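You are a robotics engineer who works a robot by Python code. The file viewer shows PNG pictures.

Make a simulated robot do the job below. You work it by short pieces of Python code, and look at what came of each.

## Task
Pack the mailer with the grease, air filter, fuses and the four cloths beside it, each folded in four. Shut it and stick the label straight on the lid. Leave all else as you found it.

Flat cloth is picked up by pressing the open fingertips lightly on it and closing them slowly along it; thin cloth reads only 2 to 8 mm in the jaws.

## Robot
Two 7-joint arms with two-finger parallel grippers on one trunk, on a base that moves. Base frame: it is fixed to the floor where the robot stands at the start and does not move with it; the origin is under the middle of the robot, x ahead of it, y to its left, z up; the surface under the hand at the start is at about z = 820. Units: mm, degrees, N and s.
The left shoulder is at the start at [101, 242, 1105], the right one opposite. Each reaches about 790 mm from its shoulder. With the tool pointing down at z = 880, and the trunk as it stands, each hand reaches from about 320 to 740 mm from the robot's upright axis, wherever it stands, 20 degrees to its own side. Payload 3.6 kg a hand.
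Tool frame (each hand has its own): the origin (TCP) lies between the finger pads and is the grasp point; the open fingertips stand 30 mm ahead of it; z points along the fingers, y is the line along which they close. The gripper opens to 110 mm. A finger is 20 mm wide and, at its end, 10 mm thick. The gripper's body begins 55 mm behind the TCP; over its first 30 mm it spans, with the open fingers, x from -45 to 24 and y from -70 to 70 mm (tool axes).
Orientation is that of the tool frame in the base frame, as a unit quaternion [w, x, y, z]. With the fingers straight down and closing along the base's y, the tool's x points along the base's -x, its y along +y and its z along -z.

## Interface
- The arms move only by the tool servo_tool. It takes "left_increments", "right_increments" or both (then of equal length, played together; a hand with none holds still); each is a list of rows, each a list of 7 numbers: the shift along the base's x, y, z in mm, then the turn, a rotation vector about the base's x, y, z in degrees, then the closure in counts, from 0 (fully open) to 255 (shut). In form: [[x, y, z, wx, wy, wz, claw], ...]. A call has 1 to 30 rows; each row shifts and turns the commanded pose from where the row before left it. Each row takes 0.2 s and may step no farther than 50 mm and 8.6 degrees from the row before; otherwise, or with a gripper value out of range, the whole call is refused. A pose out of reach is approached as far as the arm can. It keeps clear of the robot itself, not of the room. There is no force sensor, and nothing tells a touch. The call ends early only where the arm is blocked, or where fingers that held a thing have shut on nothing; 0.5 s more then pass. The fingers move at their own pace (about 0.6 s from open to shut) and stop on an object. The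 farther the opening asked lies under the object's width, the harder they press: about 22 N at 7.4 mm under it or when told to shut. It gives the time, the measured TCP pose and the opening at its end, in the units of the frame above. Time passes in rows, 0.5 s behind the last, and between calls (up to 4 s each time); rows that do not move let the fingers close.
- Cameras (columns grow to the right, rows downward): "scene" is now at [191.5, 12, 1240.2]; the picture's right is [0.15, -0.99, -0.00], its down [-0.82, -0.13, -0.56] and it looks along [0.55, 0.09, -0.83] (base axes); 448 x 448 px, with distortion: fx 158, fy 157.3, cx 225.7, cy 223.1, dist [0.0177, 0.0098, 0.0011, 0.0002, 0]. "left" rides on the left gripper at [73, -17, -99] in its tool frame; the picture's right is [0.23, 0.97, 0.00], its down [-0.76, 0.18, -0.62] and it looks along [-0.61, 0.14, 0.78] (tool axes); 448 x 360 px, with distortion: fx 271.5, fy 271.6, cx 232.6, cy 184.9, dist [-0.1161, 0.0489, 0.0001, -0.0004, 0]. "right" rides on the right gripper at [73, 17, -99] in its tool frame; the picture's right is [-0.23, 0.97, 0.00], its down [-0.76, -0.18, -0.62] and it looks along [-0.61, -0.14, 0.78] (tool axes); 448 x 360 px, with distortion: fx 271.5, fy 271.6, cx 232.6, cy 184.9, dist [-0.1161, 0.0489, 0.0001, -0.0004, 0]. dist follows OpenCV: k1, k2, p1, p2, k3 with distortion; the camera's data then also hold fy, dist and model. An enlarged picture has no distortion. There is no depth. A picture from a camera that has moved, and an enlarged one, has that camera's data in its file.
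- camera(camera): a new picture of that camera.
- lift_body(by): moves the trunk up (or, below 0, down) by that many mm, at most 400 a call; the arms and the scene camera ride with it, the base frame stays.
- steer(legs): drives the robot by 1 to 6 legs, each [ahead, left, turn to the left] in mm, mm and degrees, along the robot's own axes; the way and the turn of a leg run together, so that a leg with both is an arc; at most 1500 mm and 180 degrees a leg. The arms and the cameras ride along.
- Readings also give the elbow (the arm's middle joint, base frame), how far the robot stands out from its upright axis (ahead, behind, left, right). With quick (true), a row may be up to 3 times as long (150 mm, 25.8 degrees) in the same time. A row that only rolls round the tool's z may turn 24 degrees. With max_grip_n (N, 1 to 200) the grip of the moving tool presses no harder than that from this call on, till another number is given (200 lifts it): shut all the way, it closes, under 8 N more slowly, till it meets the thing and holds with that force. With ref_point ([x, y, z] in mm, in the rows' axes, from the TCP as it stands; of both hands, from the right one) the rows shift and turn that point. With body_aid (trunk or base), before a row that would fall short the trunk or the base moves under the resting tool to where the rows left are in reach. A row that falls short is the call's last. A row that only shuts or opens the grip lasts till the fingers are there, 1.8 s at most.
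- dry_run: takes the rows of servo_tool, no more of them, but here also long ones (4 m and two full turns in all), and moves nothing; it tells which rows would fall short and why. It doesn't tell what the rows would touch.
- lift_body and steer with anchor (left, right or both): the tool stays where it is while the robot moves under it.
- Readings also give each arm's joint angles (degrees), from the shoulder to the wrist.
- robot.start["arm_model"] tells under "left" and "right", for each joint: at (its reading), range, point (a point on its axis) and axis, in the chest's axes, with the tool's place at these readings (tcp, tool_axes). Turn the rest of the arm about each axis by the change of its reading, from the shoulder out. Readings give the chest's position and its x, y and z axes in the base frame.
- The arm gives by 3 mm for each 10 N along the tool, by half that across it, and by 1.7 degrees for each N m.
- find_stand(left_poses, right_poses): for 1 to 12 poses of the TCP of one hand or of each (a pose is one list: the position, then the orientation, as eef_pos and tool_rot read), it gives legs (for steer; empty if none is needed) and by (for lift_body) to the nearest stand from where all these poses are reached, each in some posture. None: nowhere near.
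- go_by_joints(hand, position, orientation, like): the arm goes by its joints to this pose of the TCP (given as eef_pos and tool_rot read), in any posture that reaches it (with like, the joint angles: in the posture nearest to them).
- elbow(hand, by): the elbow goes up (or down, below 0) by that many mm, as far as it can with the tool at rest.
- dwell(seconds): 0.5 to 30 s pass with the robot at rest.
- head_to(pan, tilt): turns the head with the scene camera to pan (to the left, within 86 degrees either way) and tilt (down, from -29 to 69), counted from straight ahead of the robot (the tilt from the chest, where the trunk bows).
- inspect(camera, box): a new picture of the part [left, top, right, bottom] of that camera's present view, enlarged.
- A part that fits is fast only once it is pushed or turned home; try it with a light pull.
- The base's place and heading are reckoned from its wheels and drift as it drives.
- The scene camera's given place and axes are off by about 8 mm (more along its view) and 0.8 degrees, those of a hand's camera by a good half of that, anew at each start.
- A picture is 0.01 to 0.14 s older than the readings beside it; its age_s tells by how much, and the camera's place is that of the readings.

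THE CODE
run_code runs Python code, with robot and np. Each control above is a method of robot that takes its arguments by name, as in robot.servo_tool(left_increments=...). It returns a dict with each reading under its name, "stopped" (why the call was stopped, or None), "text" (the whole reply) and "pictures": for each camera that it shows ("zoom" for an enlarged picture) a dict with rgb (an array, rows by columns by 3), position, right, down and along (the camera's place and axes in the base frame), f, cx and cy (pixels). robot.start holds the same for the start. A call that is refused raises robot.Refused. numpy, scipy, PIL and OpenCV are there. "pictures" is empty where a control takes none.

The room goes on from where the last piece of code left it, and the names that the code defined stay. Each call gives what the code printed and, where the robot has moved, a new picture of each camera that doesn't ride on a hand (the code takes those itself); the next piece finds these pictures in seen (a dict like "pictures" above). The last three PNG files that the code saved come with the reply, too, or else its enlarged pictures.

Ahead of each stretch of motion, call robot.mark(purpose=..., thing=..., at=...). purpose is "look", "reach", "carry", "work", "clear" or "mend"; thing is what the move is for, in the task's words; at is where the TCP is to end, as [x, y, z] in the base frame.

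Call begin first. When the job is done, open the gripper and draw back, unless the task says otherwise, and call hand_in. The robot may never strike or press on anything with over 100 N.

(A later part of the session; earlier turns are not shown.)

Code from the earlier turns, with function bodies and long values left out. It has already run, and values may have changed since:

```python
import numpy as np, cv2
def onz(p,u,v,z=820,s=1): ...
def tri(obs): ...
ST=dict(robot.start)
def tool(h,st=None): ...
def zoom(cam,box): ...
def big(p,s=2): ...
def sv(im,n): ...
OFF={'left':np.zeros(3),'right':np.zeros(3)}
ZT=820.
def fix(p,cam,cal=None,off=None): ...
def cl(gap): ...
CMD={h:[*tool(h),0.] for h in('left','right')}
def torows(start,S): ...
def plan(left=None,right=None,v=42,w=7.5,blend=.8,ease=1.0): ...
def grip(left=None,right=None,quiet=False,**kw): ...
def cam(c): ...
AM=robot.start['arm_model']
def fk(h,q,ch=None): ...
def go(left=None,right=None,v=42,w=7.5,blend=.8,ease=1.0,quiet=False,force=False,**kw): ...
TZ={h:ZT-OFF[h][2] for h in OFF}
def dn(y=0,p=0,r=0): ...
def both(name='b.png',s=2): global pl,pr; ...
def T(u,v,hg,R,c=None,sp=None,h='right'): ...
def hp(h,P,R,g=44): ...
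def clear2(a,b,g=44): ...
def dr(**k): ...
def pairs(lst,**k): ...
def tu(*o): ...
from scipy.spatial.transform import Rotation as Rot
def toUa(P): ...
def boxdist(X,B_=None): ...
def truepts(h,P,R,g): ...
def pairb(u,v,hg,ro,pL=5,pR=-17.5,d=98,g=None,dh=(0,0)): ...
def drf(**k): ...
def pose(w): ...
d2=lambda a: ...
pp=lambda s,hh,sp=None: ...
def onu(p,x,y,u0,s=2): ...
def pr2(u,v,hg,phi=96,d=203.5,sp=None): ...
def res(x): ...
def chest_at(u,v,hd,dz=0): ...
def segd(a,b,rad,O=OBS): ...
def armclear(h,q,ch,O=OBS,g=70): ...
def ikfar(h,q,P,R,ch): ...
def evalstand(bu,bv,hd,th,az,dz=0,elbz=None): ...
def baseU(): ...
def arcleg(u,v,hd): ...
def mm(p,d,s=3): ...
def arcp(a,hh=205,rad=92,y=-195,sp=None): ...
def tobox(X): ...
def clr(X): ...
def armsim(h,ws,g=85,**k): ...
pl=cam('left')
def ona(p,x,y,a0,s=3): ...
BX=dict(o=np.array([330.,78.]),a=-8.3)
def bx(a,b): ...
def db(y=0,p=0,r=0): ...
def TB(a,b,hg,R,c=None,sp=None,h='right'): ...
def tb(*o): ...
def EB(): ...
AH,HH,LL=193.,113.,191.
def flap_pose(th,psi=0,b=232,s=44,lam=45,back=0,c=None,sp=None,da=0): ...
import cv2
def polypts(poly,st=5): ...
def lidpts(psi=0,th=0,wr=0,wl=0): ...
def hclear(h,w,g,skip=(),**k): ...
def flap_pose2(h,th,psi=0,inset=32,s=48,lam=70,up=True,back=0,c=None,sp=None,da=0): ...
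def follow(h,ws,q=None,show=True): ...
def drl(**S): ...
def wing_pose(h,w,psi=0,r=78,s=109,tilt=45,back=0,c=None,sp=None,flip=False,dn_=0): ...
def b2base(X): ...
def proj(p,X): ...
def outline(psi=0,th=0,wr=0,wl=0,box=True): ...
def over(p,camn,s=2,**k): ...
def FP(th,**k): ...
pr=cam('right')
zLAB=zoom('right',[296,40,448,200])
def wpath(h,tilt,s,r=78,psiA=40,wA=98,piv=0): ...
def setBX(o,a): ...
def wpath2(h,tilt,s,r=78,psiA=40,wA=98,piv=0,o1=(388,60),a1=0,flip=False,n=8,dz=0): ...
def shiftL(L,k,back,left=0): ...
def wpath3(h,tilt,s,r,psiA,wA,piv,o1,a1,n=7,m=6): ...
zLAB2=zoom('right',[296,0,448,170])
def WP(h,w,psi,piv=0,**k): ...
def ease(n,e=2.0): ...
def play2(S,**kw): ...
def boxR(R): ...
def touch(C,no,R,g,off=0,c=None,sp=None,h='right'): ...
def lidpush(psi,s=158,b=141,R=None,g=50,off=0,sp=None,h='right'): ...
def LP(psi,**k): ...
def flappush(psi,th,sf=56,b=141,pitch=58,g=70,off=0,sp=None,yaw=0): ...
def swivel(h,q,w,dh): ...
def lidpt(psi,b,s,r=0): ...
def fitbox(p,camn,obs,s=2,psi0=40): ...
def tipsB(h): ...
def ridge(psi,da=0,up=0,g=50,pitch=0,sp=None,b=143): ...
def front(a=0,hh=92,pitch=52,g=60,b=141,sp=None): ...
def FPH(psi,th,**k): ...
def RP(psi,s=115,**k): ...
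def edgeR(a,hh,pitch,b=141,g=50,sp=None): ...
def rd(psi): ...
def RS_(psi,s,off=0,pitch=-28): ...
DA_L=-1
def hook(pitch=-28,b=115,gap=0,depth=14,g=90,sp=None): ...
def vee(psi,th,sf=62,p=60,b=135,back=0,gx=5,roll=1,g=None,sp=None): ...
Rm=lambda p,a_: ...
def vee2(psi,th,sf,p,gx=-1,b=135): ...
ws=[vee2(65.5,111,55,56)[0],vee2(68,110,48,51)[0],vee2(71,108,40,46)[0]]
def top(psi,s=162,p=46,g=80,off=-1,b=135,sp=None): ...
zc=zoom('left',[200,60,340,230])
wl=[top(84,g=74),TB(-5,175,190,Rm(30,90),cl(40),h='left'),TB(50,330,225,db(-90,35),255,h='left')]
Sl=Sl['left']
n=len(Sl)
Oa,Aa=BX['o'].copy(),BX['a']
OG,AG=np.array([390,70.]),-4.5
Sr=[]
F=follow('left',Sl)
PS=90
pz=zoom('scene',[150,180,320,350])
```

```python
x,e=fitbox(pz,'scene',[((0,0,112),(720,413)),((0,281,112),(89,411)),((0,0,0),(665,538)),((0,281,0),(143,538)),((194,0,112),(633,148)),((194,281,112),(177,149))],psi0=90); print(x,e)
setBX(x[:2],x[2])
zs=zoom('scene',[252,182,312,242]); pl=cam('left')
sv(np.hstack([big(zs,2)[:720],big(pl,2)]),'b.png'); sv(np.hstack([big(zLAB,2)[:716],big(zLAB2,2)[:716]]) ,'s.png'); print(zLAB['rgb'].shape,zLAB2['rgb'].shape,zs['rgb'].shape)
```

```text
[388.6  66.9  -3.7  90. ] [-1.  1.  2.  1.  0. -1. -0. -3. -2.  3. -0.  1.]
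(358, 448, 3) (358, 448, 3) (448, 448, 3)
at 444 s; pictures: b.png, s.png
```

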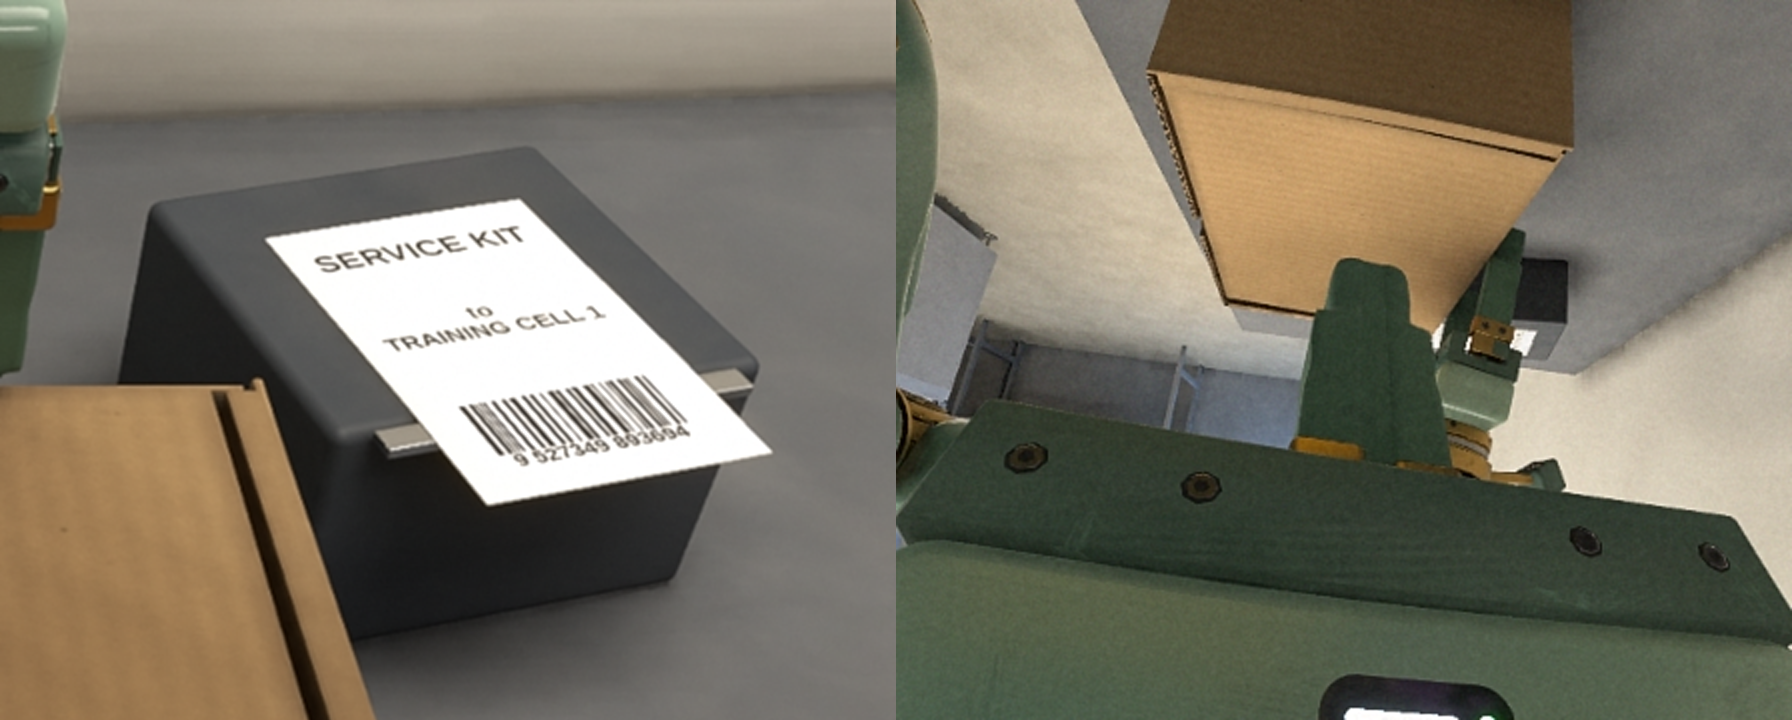

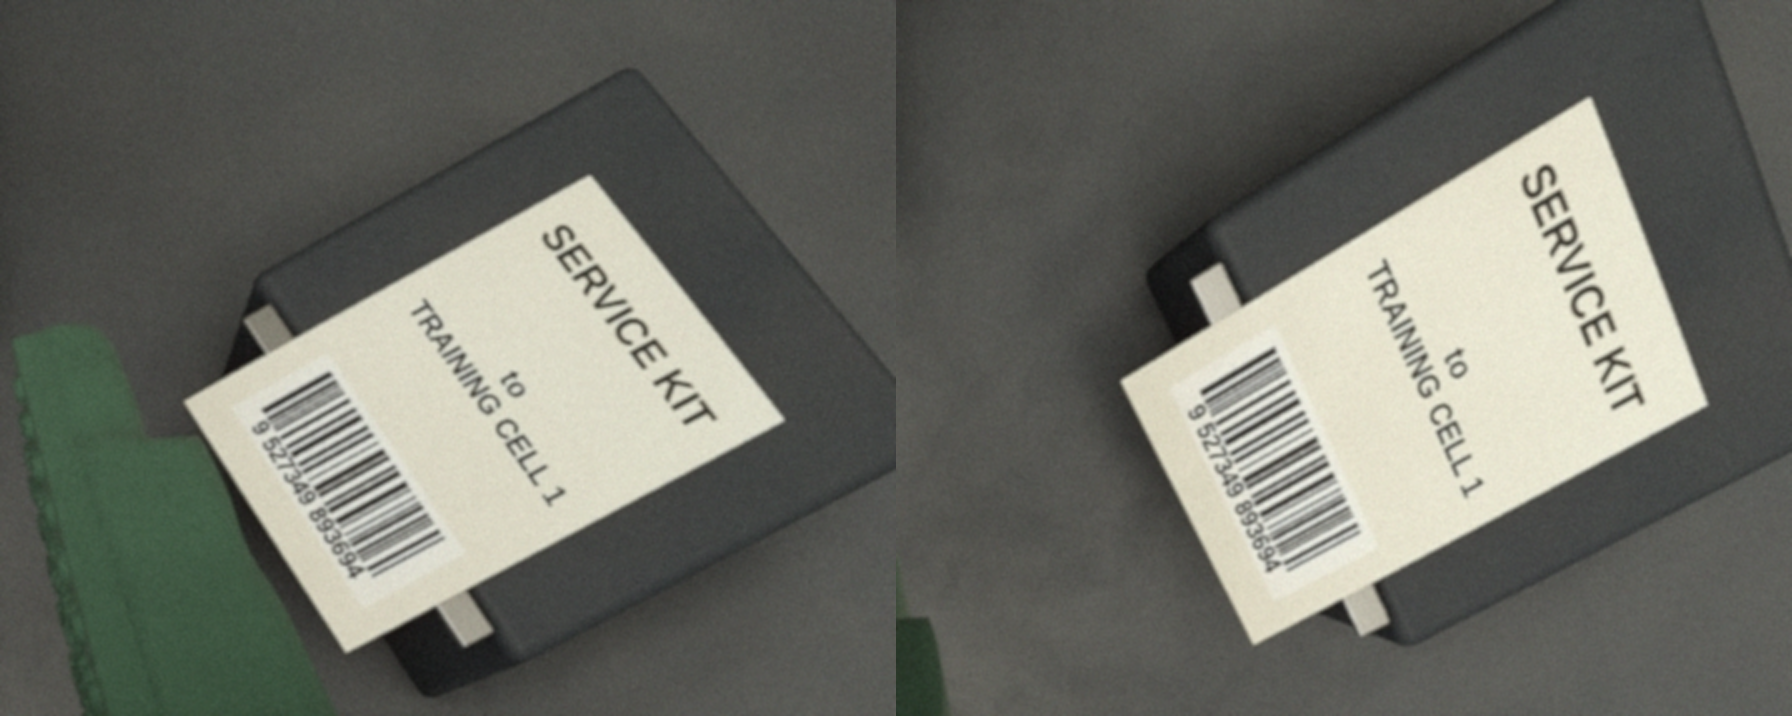

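```python
A_,B_,C_=fix(zs,'scene'),fix(zLAB,'right'),fix(zLAB2,'right')
obs={'NL':((487,505),(184,402),(224,381)),'NR':((772,452),(346,653),(359,645)),'FL':((265,238),(591,175),(695,97)),'FR':((521,199),(785,420),(812,405)),'barL':((386,447),(244,319),(294,277)),'barR':((753,383),(466,645),(465,635))}
LB={}
for k,(a,b,c) in obs.items():
    X,e=tri([(A_,*a,2),(B_,*b,2),(C_,*c,2)]); X2,e2=tri([(B_,*b,2),(C_,*c,2)]); LB[k]=toUa(X)[0]
    print(k,toUa(X)[0].round(1),e,' hand only',toUa(X2)[0].round(1),e2,' scene on h=78',toUa(onz(A_,*a,ZT+78,2))[0].round(1))
ax=(LB['FL']+LB['FR']-LB['NL']-LB['NR'])/2; print(np.linalg.norm(ax),np.degrees(np.arctan2(ax[1],ax[0])),np.linalg.norm(LB['NL']-LB['NR']),np.linalg.norm(LB['FL']-LB['FR']))
print('overhang',((LB['barL']+LB['barR']-LB['NL']-LB['NR'])/2)@ax/np.linalg.norm(ax))
```

```text
NL [580.9  -5.1  77.5] [0.5, 0.8, 1.1]  hand only [580.4  -5.6  79.2] [0.9, 0.9]  scene on h=78 [580.5  -4.3  78. ]
NR [596.  -79.5  77.4] [0.6, 0.6, 1.0]  hand only [595.8 -79.7  77.4] [0.8, 0.8]  scene on h=78 [595.7 -78.5  78. ]
FL [693.1  17.3  78.1] [0.3, 1.7, 1.4]  hand only [690.7  16.1  82.3] [1.4, 1.4]  scene on h=78 [692.7  17.5  78. ]
FR [707.6 -57.3  78.1] [0.2, 1.6, 1.5]  hand only [706.4 -57.3  80. ] [1.5, 1.5]  scene on h=78 [707.3 -57.1  78. ]
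barL [602.6  11.8  77.7] [0.9, 0.8, 1.3]  hand only [602.2  11.4  78.1] [1.0, 1.0]  scene on h=78 [603.1  12.5  78. ]
barR [621.9 -85.8  77.9] [0.7, 1.2, 1.5]  hand only [622.1 -86.1  76.6] [1.3, 1.3]  scene on h=78 [622.5 -85.4  78. ]
114.1019171618077 11.261111843403597 75.98539333319268 75.92186773255783
overhang 24.40539623932027
at 444 s; pictures: none, as the robot has not moved
```

```python
LN=(LB['NL']+LB['NR'])/2; LA=11.3; LH=77.7
def Rl(yaw,el,roll): return dn(yaw,90-el)*Rot.from_euler('z',90*roll,degrees=True)
def pick(depth=17,el=8,roll=1,dh=0,c=None,sp=None,yaw=0): 
    X=LN[:2]+depth*d2(LA); return T(X[0],X[1],LH+dh,Rl(LA+yaw,el,roll),c,sp)
def place(a=57,b=140.5,hh=128,el=9,roll=1,yaw=0,c=None,sp=None): return TB(a,b,hh,Rl(BX['a']+yaw,el,roll),c,sp)
print(boxR(Rl(BX['a'],8,1)).round(2))
rng=np.random.default_rng(0); lo,hi=np.array(AM['right']['range']).T
def allik(h,w,n=60):
    o=[]
    for _ in range(n):
        q=np.array([rng.uniform(20,150),rng.uniform(0,70),rng.uniform(-130,20),rng.uniform(60,140),*rng.uniform(-150,150,3)])
        q,e=ikfar(h,q,w[0],w[1],None)
        if e<.5: o.append(np.r_[q,toUa(fk(h,q)[2][3])[0]])
    o=np.array(o); return o[np.lexsort((o[:,9],o[:,5]>0))].round(0) if len(o) else o
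np.set_printoptions(linewidth=200,suppress=True)
for nm,w in (('pick',pick()),('place',place())):
    o=allik('right',w); print(nm,len(o)); print(o[::max(1,len(o)//14)])
```

```text
[[-0.   0.1  1. ]
 [ 1.   0.   0. ]
 [-0.   1.  -0.1]]
pick 55
[[  25.   -2.   12.  111.   51.  -57.   72.  143.   -5.  -15.]
 [  26.   -6.   16.  111.   52.  -61.   67.  150.   18.  -12.]
 [  28.  -13.   22.  111.   54.  -66.   61.  163.   52.   -3.]
 [  32.  -21.   30.  111.   55.  -73.   55.  180.   88.   13.]
 [  27.   36.  -19.  111.   22.  -35.  125.  128. -184.   41.]
 [  37.   50.  -37.  111.    2.  -33.  159.  144. -235.   97.]
 [  41.   53.  -44.  111.   -3.  -34.  168.  150. -246.  115.]
 [  43.   54.  -46.  111.   -4.  -35.  171.  152. -249.  121.]
 [  59.   60.  -68.  111.  -14.  -39. -167.  172. -266.  167.]
 [  89.   61. -106.  111.  -20.  -48. -141.  205. -270.  234.]
 [  23.   12.    2.  111. -160.   48. -119.  129.  -72.  -11.]
 [  23.   16.   -1.  111. -161.   44. -111.  126.  -94.   -5.]
 [  23.   19.   -3.  111. -162.   43. -107.  125. -107.   -1.]
 [  23.   20.   -5.  111. -163.   42. -104.  125. -113.    1.]
 [  39.   51.  -40.  111.  163.   34.  -34.  146. -240.  105.]
 [  45.   55.  -49.  111.  156.   35.  -23.  155. -252.  127.]
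 [  73.   61.  -85.  111.  140.   43.    3.  186. -271.  198.]
 [ 102.   58. -122.  111.  131.   53.   21.  222. -264.  265.]
 [ 119.   48. -147.  111.  127.   64.   35.  257. -235.  321.]]
place 49
[[  13.   -9.  -51.  130.  -34.  -81.  145.   74.   66.  -20.]
 [  25.    0.  -58.  130.  -23.  -98.  161.  133.   18.  -17.]
 [  33.    4.  -63.  130.  -16. -108.  171.  168.   -6.   -6.]
 [   1.  -19.  -45.  130.  -42.  -63.  129.   18.  124.   -0.]
 [  -3.  -23.  -44.  130.  -43.  -58.  124.    5.  141.   10.]
 [  -3.  -23.  -43.  130.  -43.  -58.  123.    4.  142.   10.]
 [  45.    9.  -72.  130.   -2. -123. -171.  221.  -35.   23.]
 [  60.   12.  -83.  130.   19. -140. -147.  276.  -55.   73.]
 [  72.   13.  -93.  130.   41. -155. -123.  313.  -60.  121.]
 [ 117.   -4. -125.  130.   93. -159.  -61.  359.   22.  344.]
 [ 139.  -23. -136.  130.   87. -124.  -61.  299.  121.  434.]
 [   5.  -16.  -47.  130.  103.   69.  -84.   35.  105.   -9.]
 [  36.    6.  -66.  130.   95.  112.  -77.  183.  -15.    0.]
 [  -2.  -22.  -44.  130.  106.   59.  -87.    7.  139.    9.]
 [  56.   12.  -80.  130.   91.  136.  -75.  263.  -52.   59.]
 [  76.   12.  -96.  130.   86.  162.  -76.  325.  -59.  142.]
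 [ 120.   -6. -127.  130.  141.  154.  -12.  355.   33.  359.]]
at 444 s; pictures: none, as the robot has not moved
```

```python
def tolab(X):
    d=X[:,:2]-LN[:2]; return np.c_[d@d2(LA),d@d2(LA+90),X[:,2]]
DISP=[((32,160),(-60,60),(0,79)),((24,32),(-50,50),(74,79))]; LABB=[((0,114),(-38,38),(77,79))]; SHUT=[((0,194),(0,281),(0,114))]; TABLE=[((305,880),(-600,1040),(-30,0))]
def armclear(h,q,g=30):
    P,R,pts,_=fk(h,q); X=truepts(h,P,Rot.from_matrix(R),g); A=toUa(np.linspace(pts[3],pts[5],14))
    return dict(box=int(boxdist(tobox(X),SHUT)[0]),disp=int(boxdist(tolab(X),DISP)[0]),lab=int(boxdist(tolab(X),LABB)[0]),table=int(boxdist(X,TABLE)[0]),arm=int(min(boxdist(A,TABLE)[0],boxdist(tobox(A),SHUT)[0])-55))
up=TB(205,105,185,db(-172,-14),cl(50))
q1=follow('right',[up])[-1][1]
pre=pick(depth=-60,el=14,roll=-1,dh=22)
for seed in ([70,58,-80,118,-15,-48,25],[90,58,-105,118,-20,-55,40]):
    q2,e=ikfar('right',np.array(seed,float),pre[0],pre[1],None); print('target',q2.round(0),round(e,1),toUa(fk('right',q2)[2][3])[0].round(0))
    for f in np.linspace(0,1,11):
        q=q1+(q2-q1)*f; P,R,pts,_=fk('right',q); print('  ',toUa(P+30*R[:,2])[0].round(0),armclear('right',q,50))
    F=follow('right',[pick(depth=-20,roll=-1),pick(roll=-1)],q=q2); print(F[-1],armclear('right',F[-1][1],20))
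```

```text
target [ 73.  75. -84. 129.  -3. -46.  16.] 0.0 [ 127. -301.  233.]
   [597. 163. 195.] {'box': 73, 'disp': 152, 'lab': 169, 'table': 187, 'arm': 238}
   [586. 185. 159.] {'box': 29, 'disp': 146, 'lab': 166, 'table': 143, 'arm': 197}
   [573. 204. 141.] {'box': 2, 'disp': 140, 'lab': 153, 'table': 116, 'arm': 157}
   [564. 214. 137.] {'box': 0, 'disp': 125, 'lab': 140, 'table': 105, 'arm': 121}
   [560. 212. 142.] {'box': 0, 'disp': 108, 'lab': 116, 'table': 105, 'arm': 90}
   [562. 194. 150.] {'box': 0, 'disp': 94, 'lab': 93, 'table': 111, 'arm': 72}
   [567. 162. 155.] {'box': 0, 'disp': 79, 'lab': 80, 'table': 109, 'arm': 67}
   [570. 117. 153.] {'box': 0, 'disp': 75, 'lab': 63, 'table': 101, 'arm': 75}
   [567.  62. 143.] {'box': 0, 'disp': 53, 'lab': 55, 'table': 91, 'arm': 89}
   [554.   3. 126.] {'box': 43, 'disp': 50, 'lab': 27, 'table': 77, 'arm': 106}
   [528. -56. 105.] {'box': 90, 'disp': 90, 'lab': 66, 'table': 65, 'arm': 103}
(0, array([ 70.,  61., -82., 111., -17., -42.,  24.]), array([ 184., -271.,  193.])) {'box': 69, 'disp': 8, 'lab': 7, 'table': 31, 'arm': 57}
target [  97.   74. -111.  129.   -7.  -49.   26.] 0.0 [ 141. -301.  263.]
   [597. 163. 195.] {'box': 73, 'disp': 152, 'lab': 169, 'table': 187, 'arm': 238}
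   [594. 171. 166.] {'box': 37, 'disp': 136, 'lab': 155, 'table': 151, 'arm': 205}
   [587. 178. 147.] {'box': 11, 'disp': 129, 'lab': 146, 'table': 125, 'arm': 170}
   [580. 182. 138.] {'box': 0, 'disp': 114, 'lab': 126, 'table': 109, 'arm': 137}
   [575. 179. 137.] {'box': 0, 'disp': 94, 'lab': 108, 'table': 103, 'arm': 110}
   [573. 165. 140.] {'box': 0, 'disp': 79, 'lab': 86, 'table': 102, 'arm': 93}
   [573. 139. 143.] {'box': 0, 'disp': 71, 'lab': 68, 'table': 103, 'arm': 86}
   [573. 102. 142.] {'box': 0, 'disp': 67, 'lab': 57, 'table': 100, 'arm': 89}
   [568.  54. 136.] {'box': 0, 'disp': 45, 'lab': 48, 'table': 89, 'arm': 98}
   [554.   0. 123.] {'box': 47, 'disp': 52, 'lab': 28, 'table': 77, 'arm': 110}
   [528. -56. 105.] {'box': 90, 'disp': 90, 'lab': 66, 'table': 65, 'arm': 103}
(0, array([  91.,   60., -108.,  111.,  -20.,  -48.,   40.]), array([ 206., -270.,  238.])) {'box': 67, 'disp': 8, 'lab': 7, 'table': 32, 'arm': 58}
at 444 s; pictures: none, as the robot has not moved
```

```python
qa=np.array(ST['right_joint angles'])
pre=pick(depth=-32,el=10,roll=-1,dh=3)
qd,e=ikfar('right',np.array([85,62,-100,120,-15,-48,30.]),pre[0],pre[1],None)
qb=follow('right',[TB(205,100,175,db(-176,-12)),TB(160,-20,235,db(-160,-25))])[-1][1]
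qc,e=ikfar('right',qd,*pick(depth=-75,el=12,roll=-1,dh=75)[:2],None)
print(qa.round(0),qb,qc.round(0),qd.round(0))
from scipy.interpolate import CubicSpline
qu=follow('right',[TB(207,108,150,db(-178,-10))])[-1][1]
qm=np.r_[(qb[:4]*.3+qc[:4]*.7),-45,12,(qb[6]+qc[6])/2]
K=np.array([qa,qu,qb,qm,qc,qd]); tt=np.array([0,.14,.42,.66,.85,1]); cs=CubicSpline(tt,K,bc_type='natural')
P0,R0=fk('right',qa)[:2]; dP0=CMD['right'][0]-P0
def qpath(n):
    o=[]
    for f in ease(n):
        P,R,_,_=fk('right',cs(f)); o.append([P+dP0*(1-f),Rot.from_matrix(R),cl(90-64*min(1,f*1.3))])
    return o
for f in np.linspace(0,1,15):
    q=cs(f); P,R,pts,_=fk('right',q); print('  ',toUa(P+30*R[:,2])[0].round(0),q.round(0),armclear('right',q,90-64*min(1,f*1.3)))
Sr=qpath(26); rows=np.array(torows(CMD['right'],Sr)); print(np.linalg.norm(rows[:,:3],axis=1).max(),np.linalg.norm(rows[:,3:6],axis=1).max())
print(follow('right',Sr)[-1]); print(drl(right=Sr))
```

```text
[ 120.    5. -115.   63.  -96.   86.   29.] [ 140.   40. -112.   99. -100.   81.   13.] [  95.   80. -100.  136.    3.  -48.   16.] [  83.   69. -100.  121.  -17.  -48.   32.]
   [598. 167.  96.] [ 120.    5. -115.   63.  -96.   86.   29.] {'box': 0, 'disp': 90, 'lab': 112, 'table': 88, 'arm': 144}
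   [599. 172. 124.] [ 122.    4. -114.   62.  -95.   89.   25.] {'box': 3, 'disp': 104, 'lab': 125, 'table': 116, 'arm': 172}
   [600. 160. 159.] [ 126.    6. -114.   63.  -95.   91.   22.] {'box': 38, 'disp': 116, 'lab': 134, 'table': 152, 'arm': 206}
   [599. 122. 205.] [ 132.   12. -114.   69.  -98.   93.   19.] {'box': 80, 'disp': 133, 'lab': 144, 'table': 194, 'arm': 248}
   [589.  74. 244.] [ 138.   21. -114.   79. -102.   93.   16.] {'box': 117, 'disp': 163, 'lab': 165, 'table': 231, 'arm': 281}
   [570.  39. 258.] [ 141.   31. -113.   90. -103.   89.   14.] {'box': 131, 'disp': 176, 'lab': 174, 'table': 245, 'arm': 291}
   [544.  35. 236.] [ 139.   41. -112.  100.  -99.   80.   13.] {'box': 112, 'disp': 156, 'lab': 150, 'table': 225, 'arm': 271}
   [510.  64. 193.] [ 132.   50. -110.  109.  -89.   64.   13.] {'box': 64, 'disp': 127, 'lab': 120, 'table': 173, 'arm': 225}
   [476. 102. 173.] [ 121.   59. -107.  116.  -72.   43.   14.] {'box': 29, 'disp': 145, 'lab': 139, 'table': 143, 'arm': 177}
   [470. 111. 187.] [ 111.   66. -104.  123.  -51.   18.   15.] {'box': 39, 'disp': 158, 'lab': 142, 'table': 150, 'arm': 148}
   [494.  66. 204.] [ 103.   74. -102.  130.  -27.   -9.   14.] {'box': 57, 'disp': 145, 'lab': 138, 'table': 148, 'arm': 145}
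   [510.  -8. 188.] [  98.   79. -101.  135.   -6.  -33.   14.] {'box': 73, 'disp': 123, 'lab': 106, 'table': 136, 'arm': 154}
   [514. -63. 154.] [  94.   80. -100.  135.    4.  -49.   17.] {'box': 102, 'disp': 114, 'lab': 93, 'table': 111, 'arm': 146}
   [532. -74. 123.] [  89.   76. -100.  130.   -2.  -52.   23.] {'box': 101, 'disp': 89, 'lab': 65, 'table': 80, 'arm': 114}
   [555. -51.  86.] [  83.   69. -100.  121.  -17.  -48.   32.] {'box': 82, 'disp': 55, 'lab': 33, 'table': 39, 'arm': 69}
40.395915201911194 16.001813334744284
(0, array([ 112.,   63., -135.,  121.,  -19.,  -58.,   51.]), array([ 197., -279.,  291.]))
every row is in reach
at 444 s; pictures: scene
```

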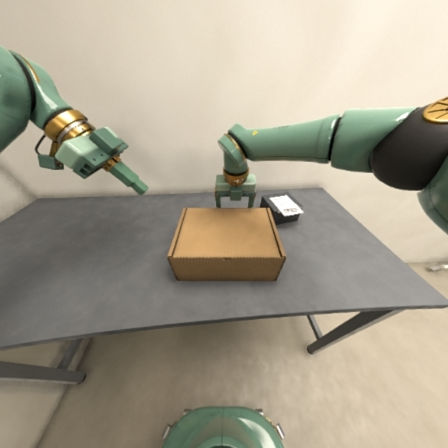

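```python
def TT(u,v,hh,az,el,g,sp=None): return T(u,v,hh,Rl(az,el,-1),cl(g),sp)
pre=pick(depth=-32,el=10,roll=-1,dh=3,c=cl(26))
for (az1,el1,az2,el2) in ((75,62,55,32),(80,60,62,28),(70,62,45,30),(75,58,52,22),(80,55,60,18)):
    ws=[TB(208,108,140,db(-180,-8),cl(80)),TT(572,60,190,az1,el1,55),TT(535,-15,165,az2,el2,36),TT(532,-52,112,26,15,26),pre]
    S,_r=plan(right=ws,w=8); Sr=S['right']; F=follow('right',Sr)
    cl_=[armclear('right',f[1],50) for f in F]
    print((az1,el1,az2,el2),len(Sr),max(f[0] for f in F),[(int(f[1][4]),int(f[1][5])) for f in F[::2]],F[-1][1],{k:min(c[k] for c in cl_[3:]) for k in cl_[0]},drl(right=Sr)[:110])
```

```text
Traceback (most recent call last):
  File "code247", line 4, in pick
    X=LN[:2]+depth*d2(LA); return T(X[0],X[1],LH+dh,Rl(LA+yaw,el,roll),c,sp)
                                                    ~~^^^^^^^^^^^^^^^^
  File "code247", line 2, in Rl
    def Rl(yaw,el,roll): return dn(yaw,90-el)*Rot.from_euler('z',90*roll,degrees=True)
                                ~~^^^^^^^^^^^
  File "code28", line 5, in dn
    def dn(y=0,p=0,r=0): return down(TH+y,p,r)
                                ~~~~^^^^^^^^^^
  File "code9", line 6, in down
    return Rot.from_euler('z',yaw,degrees=True)*Rot.from_euler('x',roll,degrees=True)*Rot.from_euler('y',-pitch,degrees=True)*R0
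           ~~~~~~~~~~~~~~~~~~~~~~~~~~~~~~~~~~~~~~~~~~~~~~~~~~~~~~~~~~~~~~~~~~~~~~~~~~~~~~~~~~~~~~~~~~~~~~~~~~~~~~~~~~~~~~~~~~^~~
TypeError: Argument 'other' has incorrect type (expected scipy.spatial.transform._rotation.Rotation, got numpy.ndarray)
at 444 s; pictures: none, as the robot has not moved
```

```python
R0=Rot.from_euler('y',180,degrees=True)
print(np.degrees((hook(-8,depth=26)[1]*CMD['right'][1].inv()).magnitude()).round(2),np.degrees((db(-90,35)*CMD['left'][1].inv()).magnitude()).round(2))
pre=pick(depth=-32,el=10,roll=-1,dh=3,c=cl(26))
for (az1,el1,az2,el2) in ((75,62,55,32),(80,60,62,28),(70,62,45,30),(75,58,52,22),(80,55,60,18)):
    ws=[TB(208,108,140,db(-180,-8),cl(80)),TT(572,60,190,az1,el1,55),TT(535,-15,165,az2,el2,36),TT(532,-52,112,26,15,26),pre]
    S,_r=plan(right=ws,w=8); Sr=S['right']; F=follow('right',Sr)
    cl_=[armclear('right',f[1],50) for f in F]
    print((az1,el1,az2,el2),len(Sr),max(f[0] for f in F),[(int(f[1][4]),int(f[1][5])) for f in F[::2]],F[-1][1],{k:min(c[k] for c in cl_[3:]) for k in cl_[0]},drl(right=Sr)[:110])
```

```text
0.8 3.3
(75, 62, 55, 32) 17 0 [(-95, 88), (-91, 89), (-84, 86), (-80, 74), (-75, 56), (-71, 35), (-112, 10), (-163, 27), (-164, 47)] [  15.   23.   -0.  121. -164.   47.   76.] {'box': 42, 'disp': 56, 'lab': 35, 'table': 35, 'arm': 38} every row is in reach
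(80, 60, 62, 28) 18 0 [(-95, 88), (-91, 89), (-83, 87), (-76, 78), (-68, 62), (-57, 45), (-63, 18), (-131, 26), (-159, 48)] [  15.   23.   -0.  121. -164.   47.   76.] {'box': 44, 'disp': 56, 'lab': 35, 'table': 35, 'arm': 38} every row is in reach
(70, 62, 45, 30) 17 0 [(-95, 88), (-92, 89), (-86, 84), (-83, 74), (-83, 56), (-83, 36), (-121, 14), (-160, 29), (-164, 47)] [  15.   23.   -0.  121. -164.   47.   76.] {'box': 36, 'disp': 56, 'lab': 35, 'table': 35, 'arm': 38} every row is in reach
(75, 58, 52, 22) 18 0 [(-95, 88), (-91, 89), (-85, 84), (-79, 77), (-74, 59), (-64, 40), (-63, 17), (-131, 29), (-158, 51)] [  15.   19.    2.  121. -162.   50.   70.] {'box': 42, 'disp': 54, 'lab': 33, 'table': 32, 'arm': 35} every row is in reach
(80, 55, 60, 18) 19 0 [(-95, 88), (-91, 89), (-84, 85), (-75, 80), (-68, 64), (-54, 49), (-42, 29), (-53, 0), (-24, -31), (-19, -53)] [  99.   67. -119.  121.  -19.  -53.   41.] {'box': 37, 'disp': 57, 'lab': 37, 'table': 37, 'arm': 67} every row is in reach
at 444 s; pictures: scene
```

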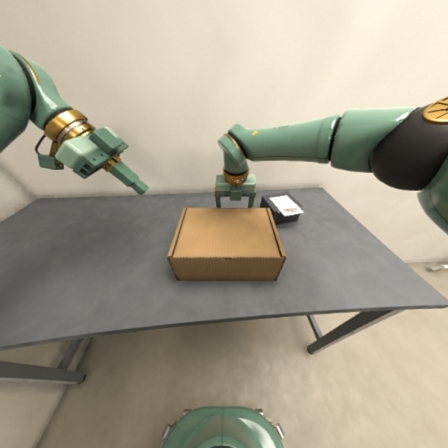

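```python
for (az1,el1,az2,el2,az3,el3) in ((80,55,60,18,26,15),(80,52,58,12,28,9),(78,50,55,10,28,8),(80,50,62,14,32,8),(76,50,52,14,26,10)):
    ws=[TB(208,108,142,db(-180,-8),cl(80)),TT(574,55,200,az1,el1,55),TT(540,-15,180,az2,el2,36),TT(534,-52,118,az3,el3,26),pre]
    S,_r=plan(right=ws,w=8); Sr=S['right']; o=[]
    for dh in (0,-40,-90):
        F=follow('right',Sr,q=qa if dh==0 else swivel('right',qa,CMD['right'],dh)); o.append(F[-1][1][4:6])
    F=follow('right',Sr); cl_=[armclear('right',f[1],50) for f in F]
    print((az1,el1,az2,el2),len(Sr),o,[(int(f[1][4]),int(f[1][5])) for f in F[8:]],{k:min(c[k] for c in cl_[3:]) for k in cl_[0]},drl(right=Sr)[:60])
```

```text
(80, 55, 60, 18) 19 [array([-18., -50.]), array([-162.,   50.]), array([-162.,   50.])] [(-68, 67), (-62, 59), (-54, 51), (-44, 43), (-44, 31), (-48, 17), (-60, 1), (-18, -13), (-19, -29), (-19, -45), (-18, -50)] {'box': 45, 'disp': 55, 'lab': 36, 'table': 38, 'arm': 68} every row is in reach
(80, 52, 58, 12) 19 [array([ -8., -41.]), array([-16., -47.]), array([-162.,   52.])] [(-66, 66), (-60, 57), (-52, 49), (-41, 42), (-33, 32), (-27, 19), (-20, 5), (-16, -7), (-13, -21), (-9, -36), (-8, -41)] {'box': 37, 'disp': 56, 'lab': 36, 'table': 37, 'arm': 68} every row is in reach
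(78, 50, 55, 10) 19 [array([ -6., -39.]), array([-15., -46.]), array([-161.,   52.])] [(-67, 64), (-62, 55), (-54, 47), (-44, 39), (-31, 31), (-25, 18), (-16, 5), (-12, -7), (-10, -21), (-7, -35), (-6, -39)] {'box': 34, 'disp': 58, 'lab': 38, 'table': 41, 'arm': 70} every row is in reach
(80, 50, 62, 14) 19 [array([ -2., -38.]), array([-14., -45.]), array([-161.,   52.])] [(-65, 67), (-58, 59), (-49, 52), (-38, 46), (-32, 33), (-24, 19), (-12, 7), (-5, -5), (-3, -19), (-2, -34), (-2, -38)] {'box': 42, 'disp': 57, 'lab': 38, 'table': 42, 'arm': 71} every row is in reach
(76, 50, 52, 14) 18 [array([-17., -48.]), array([-16., -46.]), array([-161.,   52.])] [(-69, 61), (-64, 51), (-57, 41), (-46, 31), (-41, 19), (-39, 5), (-36, -11), (-28, -26), (-19, -42), (-17, -48)] {'box': 41, 'disp': 56, 'lab': 34, 'table': 33, 'arm': 64} every row is in reach
at 444 s; pictures: scene
```

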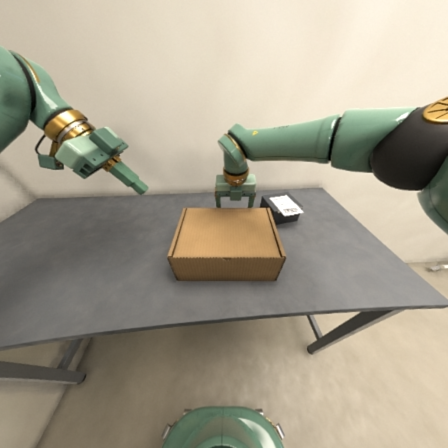

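```python
ws=[TB(209,112,142,db(-180,-8),cl(80)),TT(574,55,203,80,50,55),TT(540,-15,182,62,14,36),TT(534,-52,118,32,8,26),pre]
robot.mark(purpose='reach',thing='label on its dispenser',at=[float(x) for x in pick(roll=-1)[0]])
r=go(right=ws,w=8)
both(); pz=zoom('scene',[240,180,340,280]); sv(np.hstack([big(pz,2)[:720],big(pr,2)]),'b.png')
```

```text
t=448.2 stopped=None
 left: [ 601.3  270.1 1065.8] err [-1.1  0.4  0.2] rot err [-0.  -0.  -0.1] gap 0.0 elbow [487.0, 566.0, 1072.0] q [90.7, 44.8, -48.7, 91.1, 149.8, -121.7, -1.1]
 right: [ 495.1 -184.3  910. ] err [-1.4 -0.4  0.1] rot err [-0.1  0.1  0. ] gap 25.5 elbow [41.0, -286.9, 950.0] q [31.8, 60.2, -38.0, 121.8, -0.6, -38.0, -9.9]
 base [27.8, 245.8, -18.5] chest [106.9, 221.5, 1108.3] out [610.0, 310.0, 520.0, 580.0]
at 448 s; pictures: scene, b.png
```

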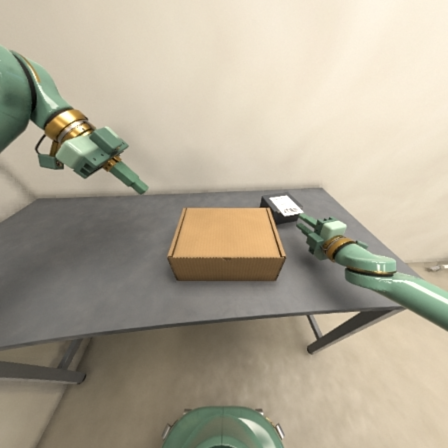

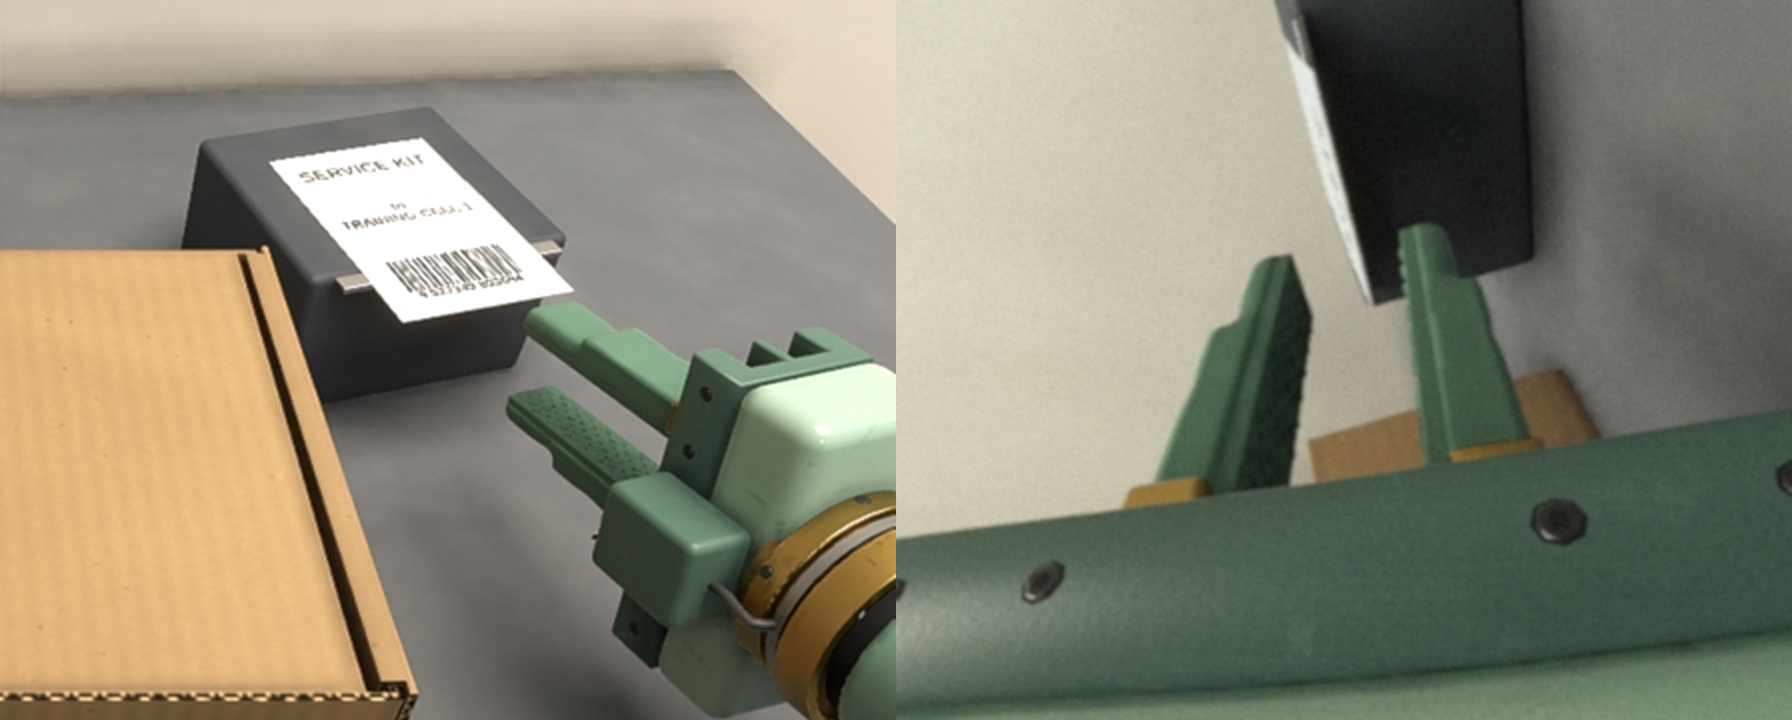

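```python
def projU(p,XU): return proj(p,tobox(np.atleast_2d(XU)))
zr=zoom('right',[160,0,300,180]); q_=fix(zr,'right'); im=big(zr,2).copy()
def dots(im,q,XU,s=2,c=(255,0,255)):
    for x,y in projU(q,XU):
        if np.isfinite(x): cv2.circle(im,(int(round((x+.5)*s-.5)),int(round((y+.5)*s-.5))),2,c,-1)
def tipsPts(h,g):
    P,R=tool(h); X=R.apply([[x,y,30] for x in(-10,10) for y in(-g/2-10,-g/2,g/2,g/2+10)])+P; X[:,:2]+=OFF[h][:2]; X[:,2]+=ZT-TZ[h]; return toUa(X)
Lp=np.array([LB[k] for k in ('NL','NR','FL','FR','barL','barR')])
dots(im,q_,Lp); dots(im,q_,tipsPts('right',25.5),c=(255,255,0))
zs=zoom('scene',[282,202,322,242]); im2=big(zs,2).copy(); dots(im2,fix(zs,'scene'),Lp); dots(im2,fix(zs,'scene'),tipsPts('right',25.5),c=(255,255,0))
H=max(im.shape[0],im2.shape[0]); pad=lambda a:np.pad(a,((0,H-a.shape[0]),(0,0),(0,0)))
sv(np.hstack([pad(im2),pad(im)]),'b.png'); print(im.shape,(projU(q_,Lp)*2).round(0),OFF,TZ,ZT)
```

```text
(716, 896, 3) [[502. 648.]
 [394. 183.]
 [417. 426.]
 [335. 103.]
 [490. 635.]
 [353.  74.]] {'left': array([-1.1, -0.4,  3.4]), 'right': array([ 2.1,  1.6, -3. ])} {'left': 816.0, 'right': 824.0} 818.9459308939267
at 448 s; pictures: b.png
```

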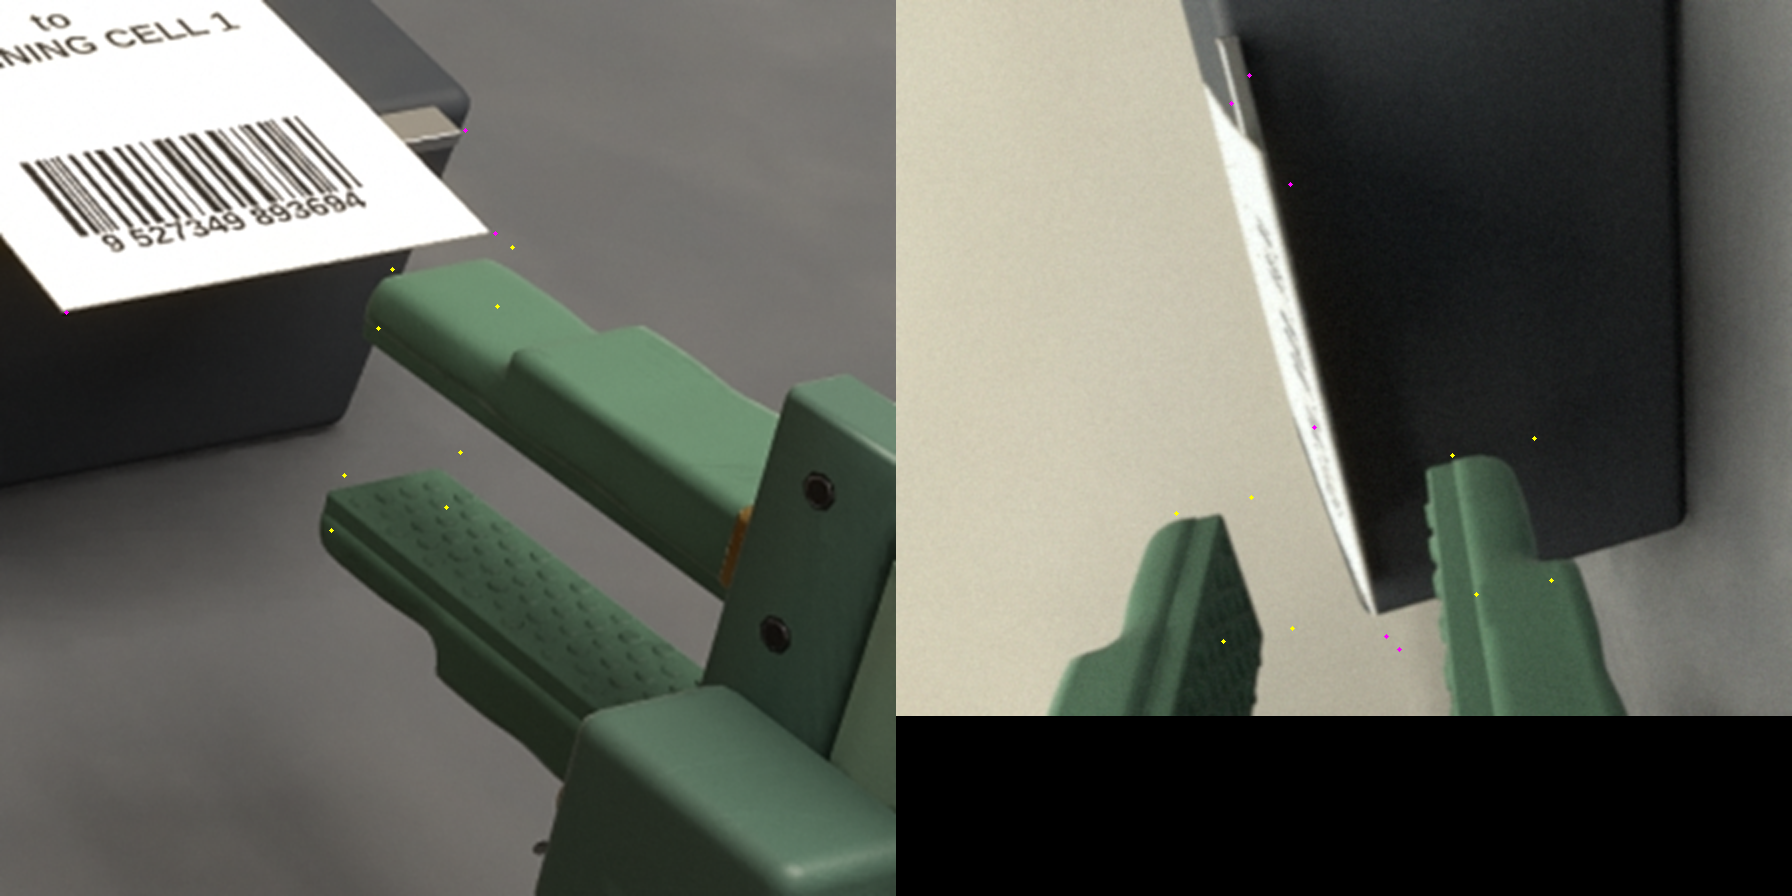

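```python
qs=fix(zs,'scene')
def t2(a,b): X,e=tri([(qs,*a,2),(q_,*b,2)]); return tolab(toUa(X))[0].round(1),e
print('NR',t2((489,232),(370,152)),'NL',t2((63,311),(481,613)),'barR',t2((461,130),(333,37)))
print('lower pad right corner',t2((443,470),(532,468)),'upper pad left corner',t2((372,337),(365,636)))
print(tolab(tipsPts('right',25.5)).round(1))
```

```text
NR (array([  2.6, -40.6,  77.5]), [2.4, 2.4]) NL (array([ 4.1, 34.3, 77.1]), [3.1, 3.1]) barR (array([ 27.1, -52.5,  77.5]), [2.4, 2.4])
lower pad right corner (array([-36.5,  -8.3,  69.2]), [2.8, 2.8]) upper pad left corner (array([-32.3,  10.4,  95.7]), [2.5, 2.5])
[[-29.4   9.6 103.1]
 [-31.2   9.5  93.3]
 [-35.6   9.5  68.2]
 [-37.4   9.5  58.3]
 [-29.4 -10.4 103.2]
 [-31.1 -10.5  93.3]
 [-35.6 -10.5  68.2]
 [-37.4 -10.5  58.4]]
at 448 s; pictures: none, as the robot has not moved
```

```python
def PK(depth,el=7,dh=0,g=20,sp=None):
    X=LN[:2]+(depth+3.5)*d2(LA)-3.5*d2(LA+90); return T(X[0],X[1],LH-0.7+dh,Rl(LA,el,-1),255 if g==0 else cl(g),sp)
F=follow('right',[PK(-10,8,1,22),PK(17)]); print(F[-1],armclear('right',F[-1][1],20))
robot.mark(purpose='reach',thing='label on its dispenser',at=[float(x) for x in PK(17)[0]])
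r=go(right=[PK(-10,8,1,22),PK(17)],v=14)
zr=zoom('right',[160,60,300,240]); zs=zoom('scene',[275,195,315,235]); sv(np.hstack([big(zs,2)[:716],big(zr,2)]),'b.png')
```

```text
(0, array([ 39.,  51., -41., 110.,  -4., -32., -14.]), array([ 148., -240.,  106.])) {'box': 69, 'disp': 7, 'lab': 6, 'table': 31, 'arm': 52}
t=449.6 stopped=None
 left: [ 601.3  270.2 1065.8] err [-1.1  0.5  0.2] rot err [-0.  -0.  -0.1] gap 0.0 elbow [487.0, 566.0, 1072.0] q [90.7, 44.8, -48.7, 91.1, 149.8, -121.7, -1.1]
 right: [ 548.  -190.3  904.4] err [-0.5 -0.3 -0.3] rot err [-0.1  0.  -0.2] gap 19.5 elbow [83.8, -269.1, 925.0] q [38.9, 51.3, -40.8, 109.9, -3.9, -32.3, -14.1]
 base [27.8, 245.8, -18.5] chest [106.9, 221.5, 1108.3] out [660.0, 310.0, 520.0, 550.0]
at 450 s; pictures: scene, b.png
```

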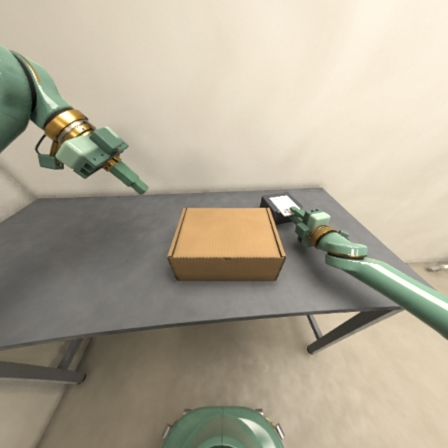

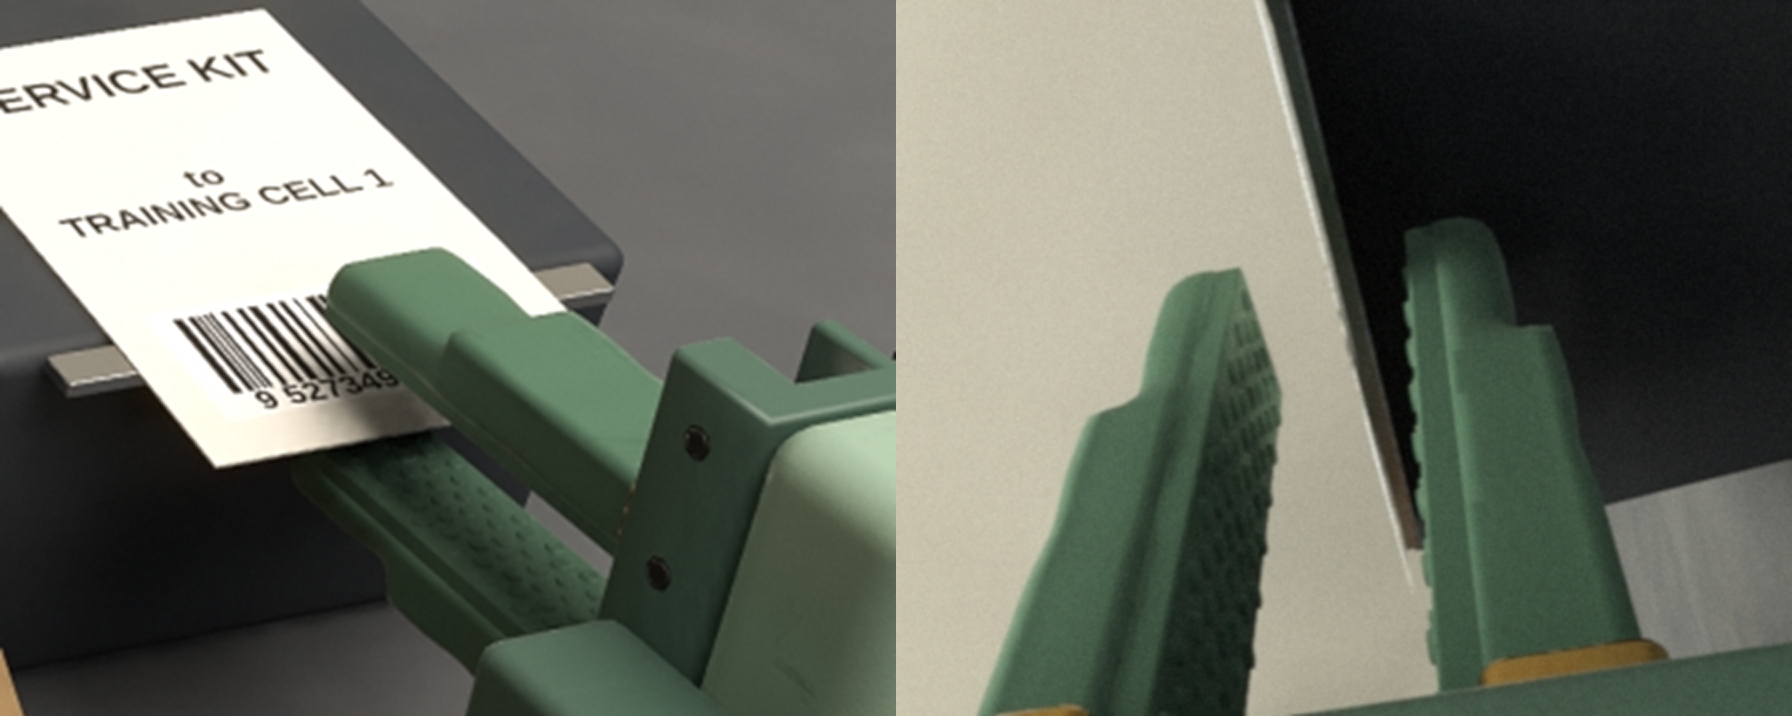

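```python
r=grip(right=[cl(10),255,255])
za=zoom('scene',[268,188,318,238])
robot.mark(purpose='carry',thing='label: peel it off the dispenser',at=[float(x) for x in PK(-25,7,45,0)[0]])
r=go(right=[PK(10,7,10,0),PK(-25,7,45,0)],v=12)
zr=cam('right'); zs=zoom('scene',[265,175,335,245]); sv(np.hstack([big(za,2)[:716],big(zs,2)[:716]]),'b.png'); sv(big(zr,2),'s.png')
```

```text
t=450.8 stopped=None
 left: [ 600.9  270.4 1065.8] err [-1.5  0.7  0.2] rot err [-0.  -0.  -0.1] gap 0.0 elbow [487.0, 566.0, 1072.0] q [90.7, 44.8, -48.7, 91.1, 149.8, -121.7, -1.1]
 right: [ 547.6 -190.   907. ] err [-0.9  0.   2.3] rot err [ 0.1 -0.4 -0.2] gap 0.1 elbow [82.9, -269.0, 925.0] q [38.8, 51.3, -40.5, 110.1, -4.0, -32.3, -13.9]
 base [27.8, 245.8, -18.5] chest [106.5, 221.8, 1108.4] out [660.0, 310.0, 520.0, 550.0]
t=452.6 stopped=None
 left: [ 601.2  270.1 1065.8] err [-1.2  0.4  0.2] rot err [-0.  -0.  -0.1] gap 0.0 elbow [487.0, 566.0, 1072.0] q [90.7, 44.8, -48.7, 91.1, 149.8, -121.7, -1.1]
 right: [ 505.8 -188.7  949.9] err [-0.8 -0.8  0.2] rot err [-0.1  0.1 -0.1] gap 0.1 elbow [50.8, -291.9, 960.1] q [36.6, 60.9, -37.5, 122.7, 3.5, -39.1, -11.1]
 base [27.8, 245.8, -18.5] chest [106.8, 221.5, 1108.3] out [620.0, 310.0, 520.0, 580.0]
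at 453 s; pictures: scene, b.png, s.png
```

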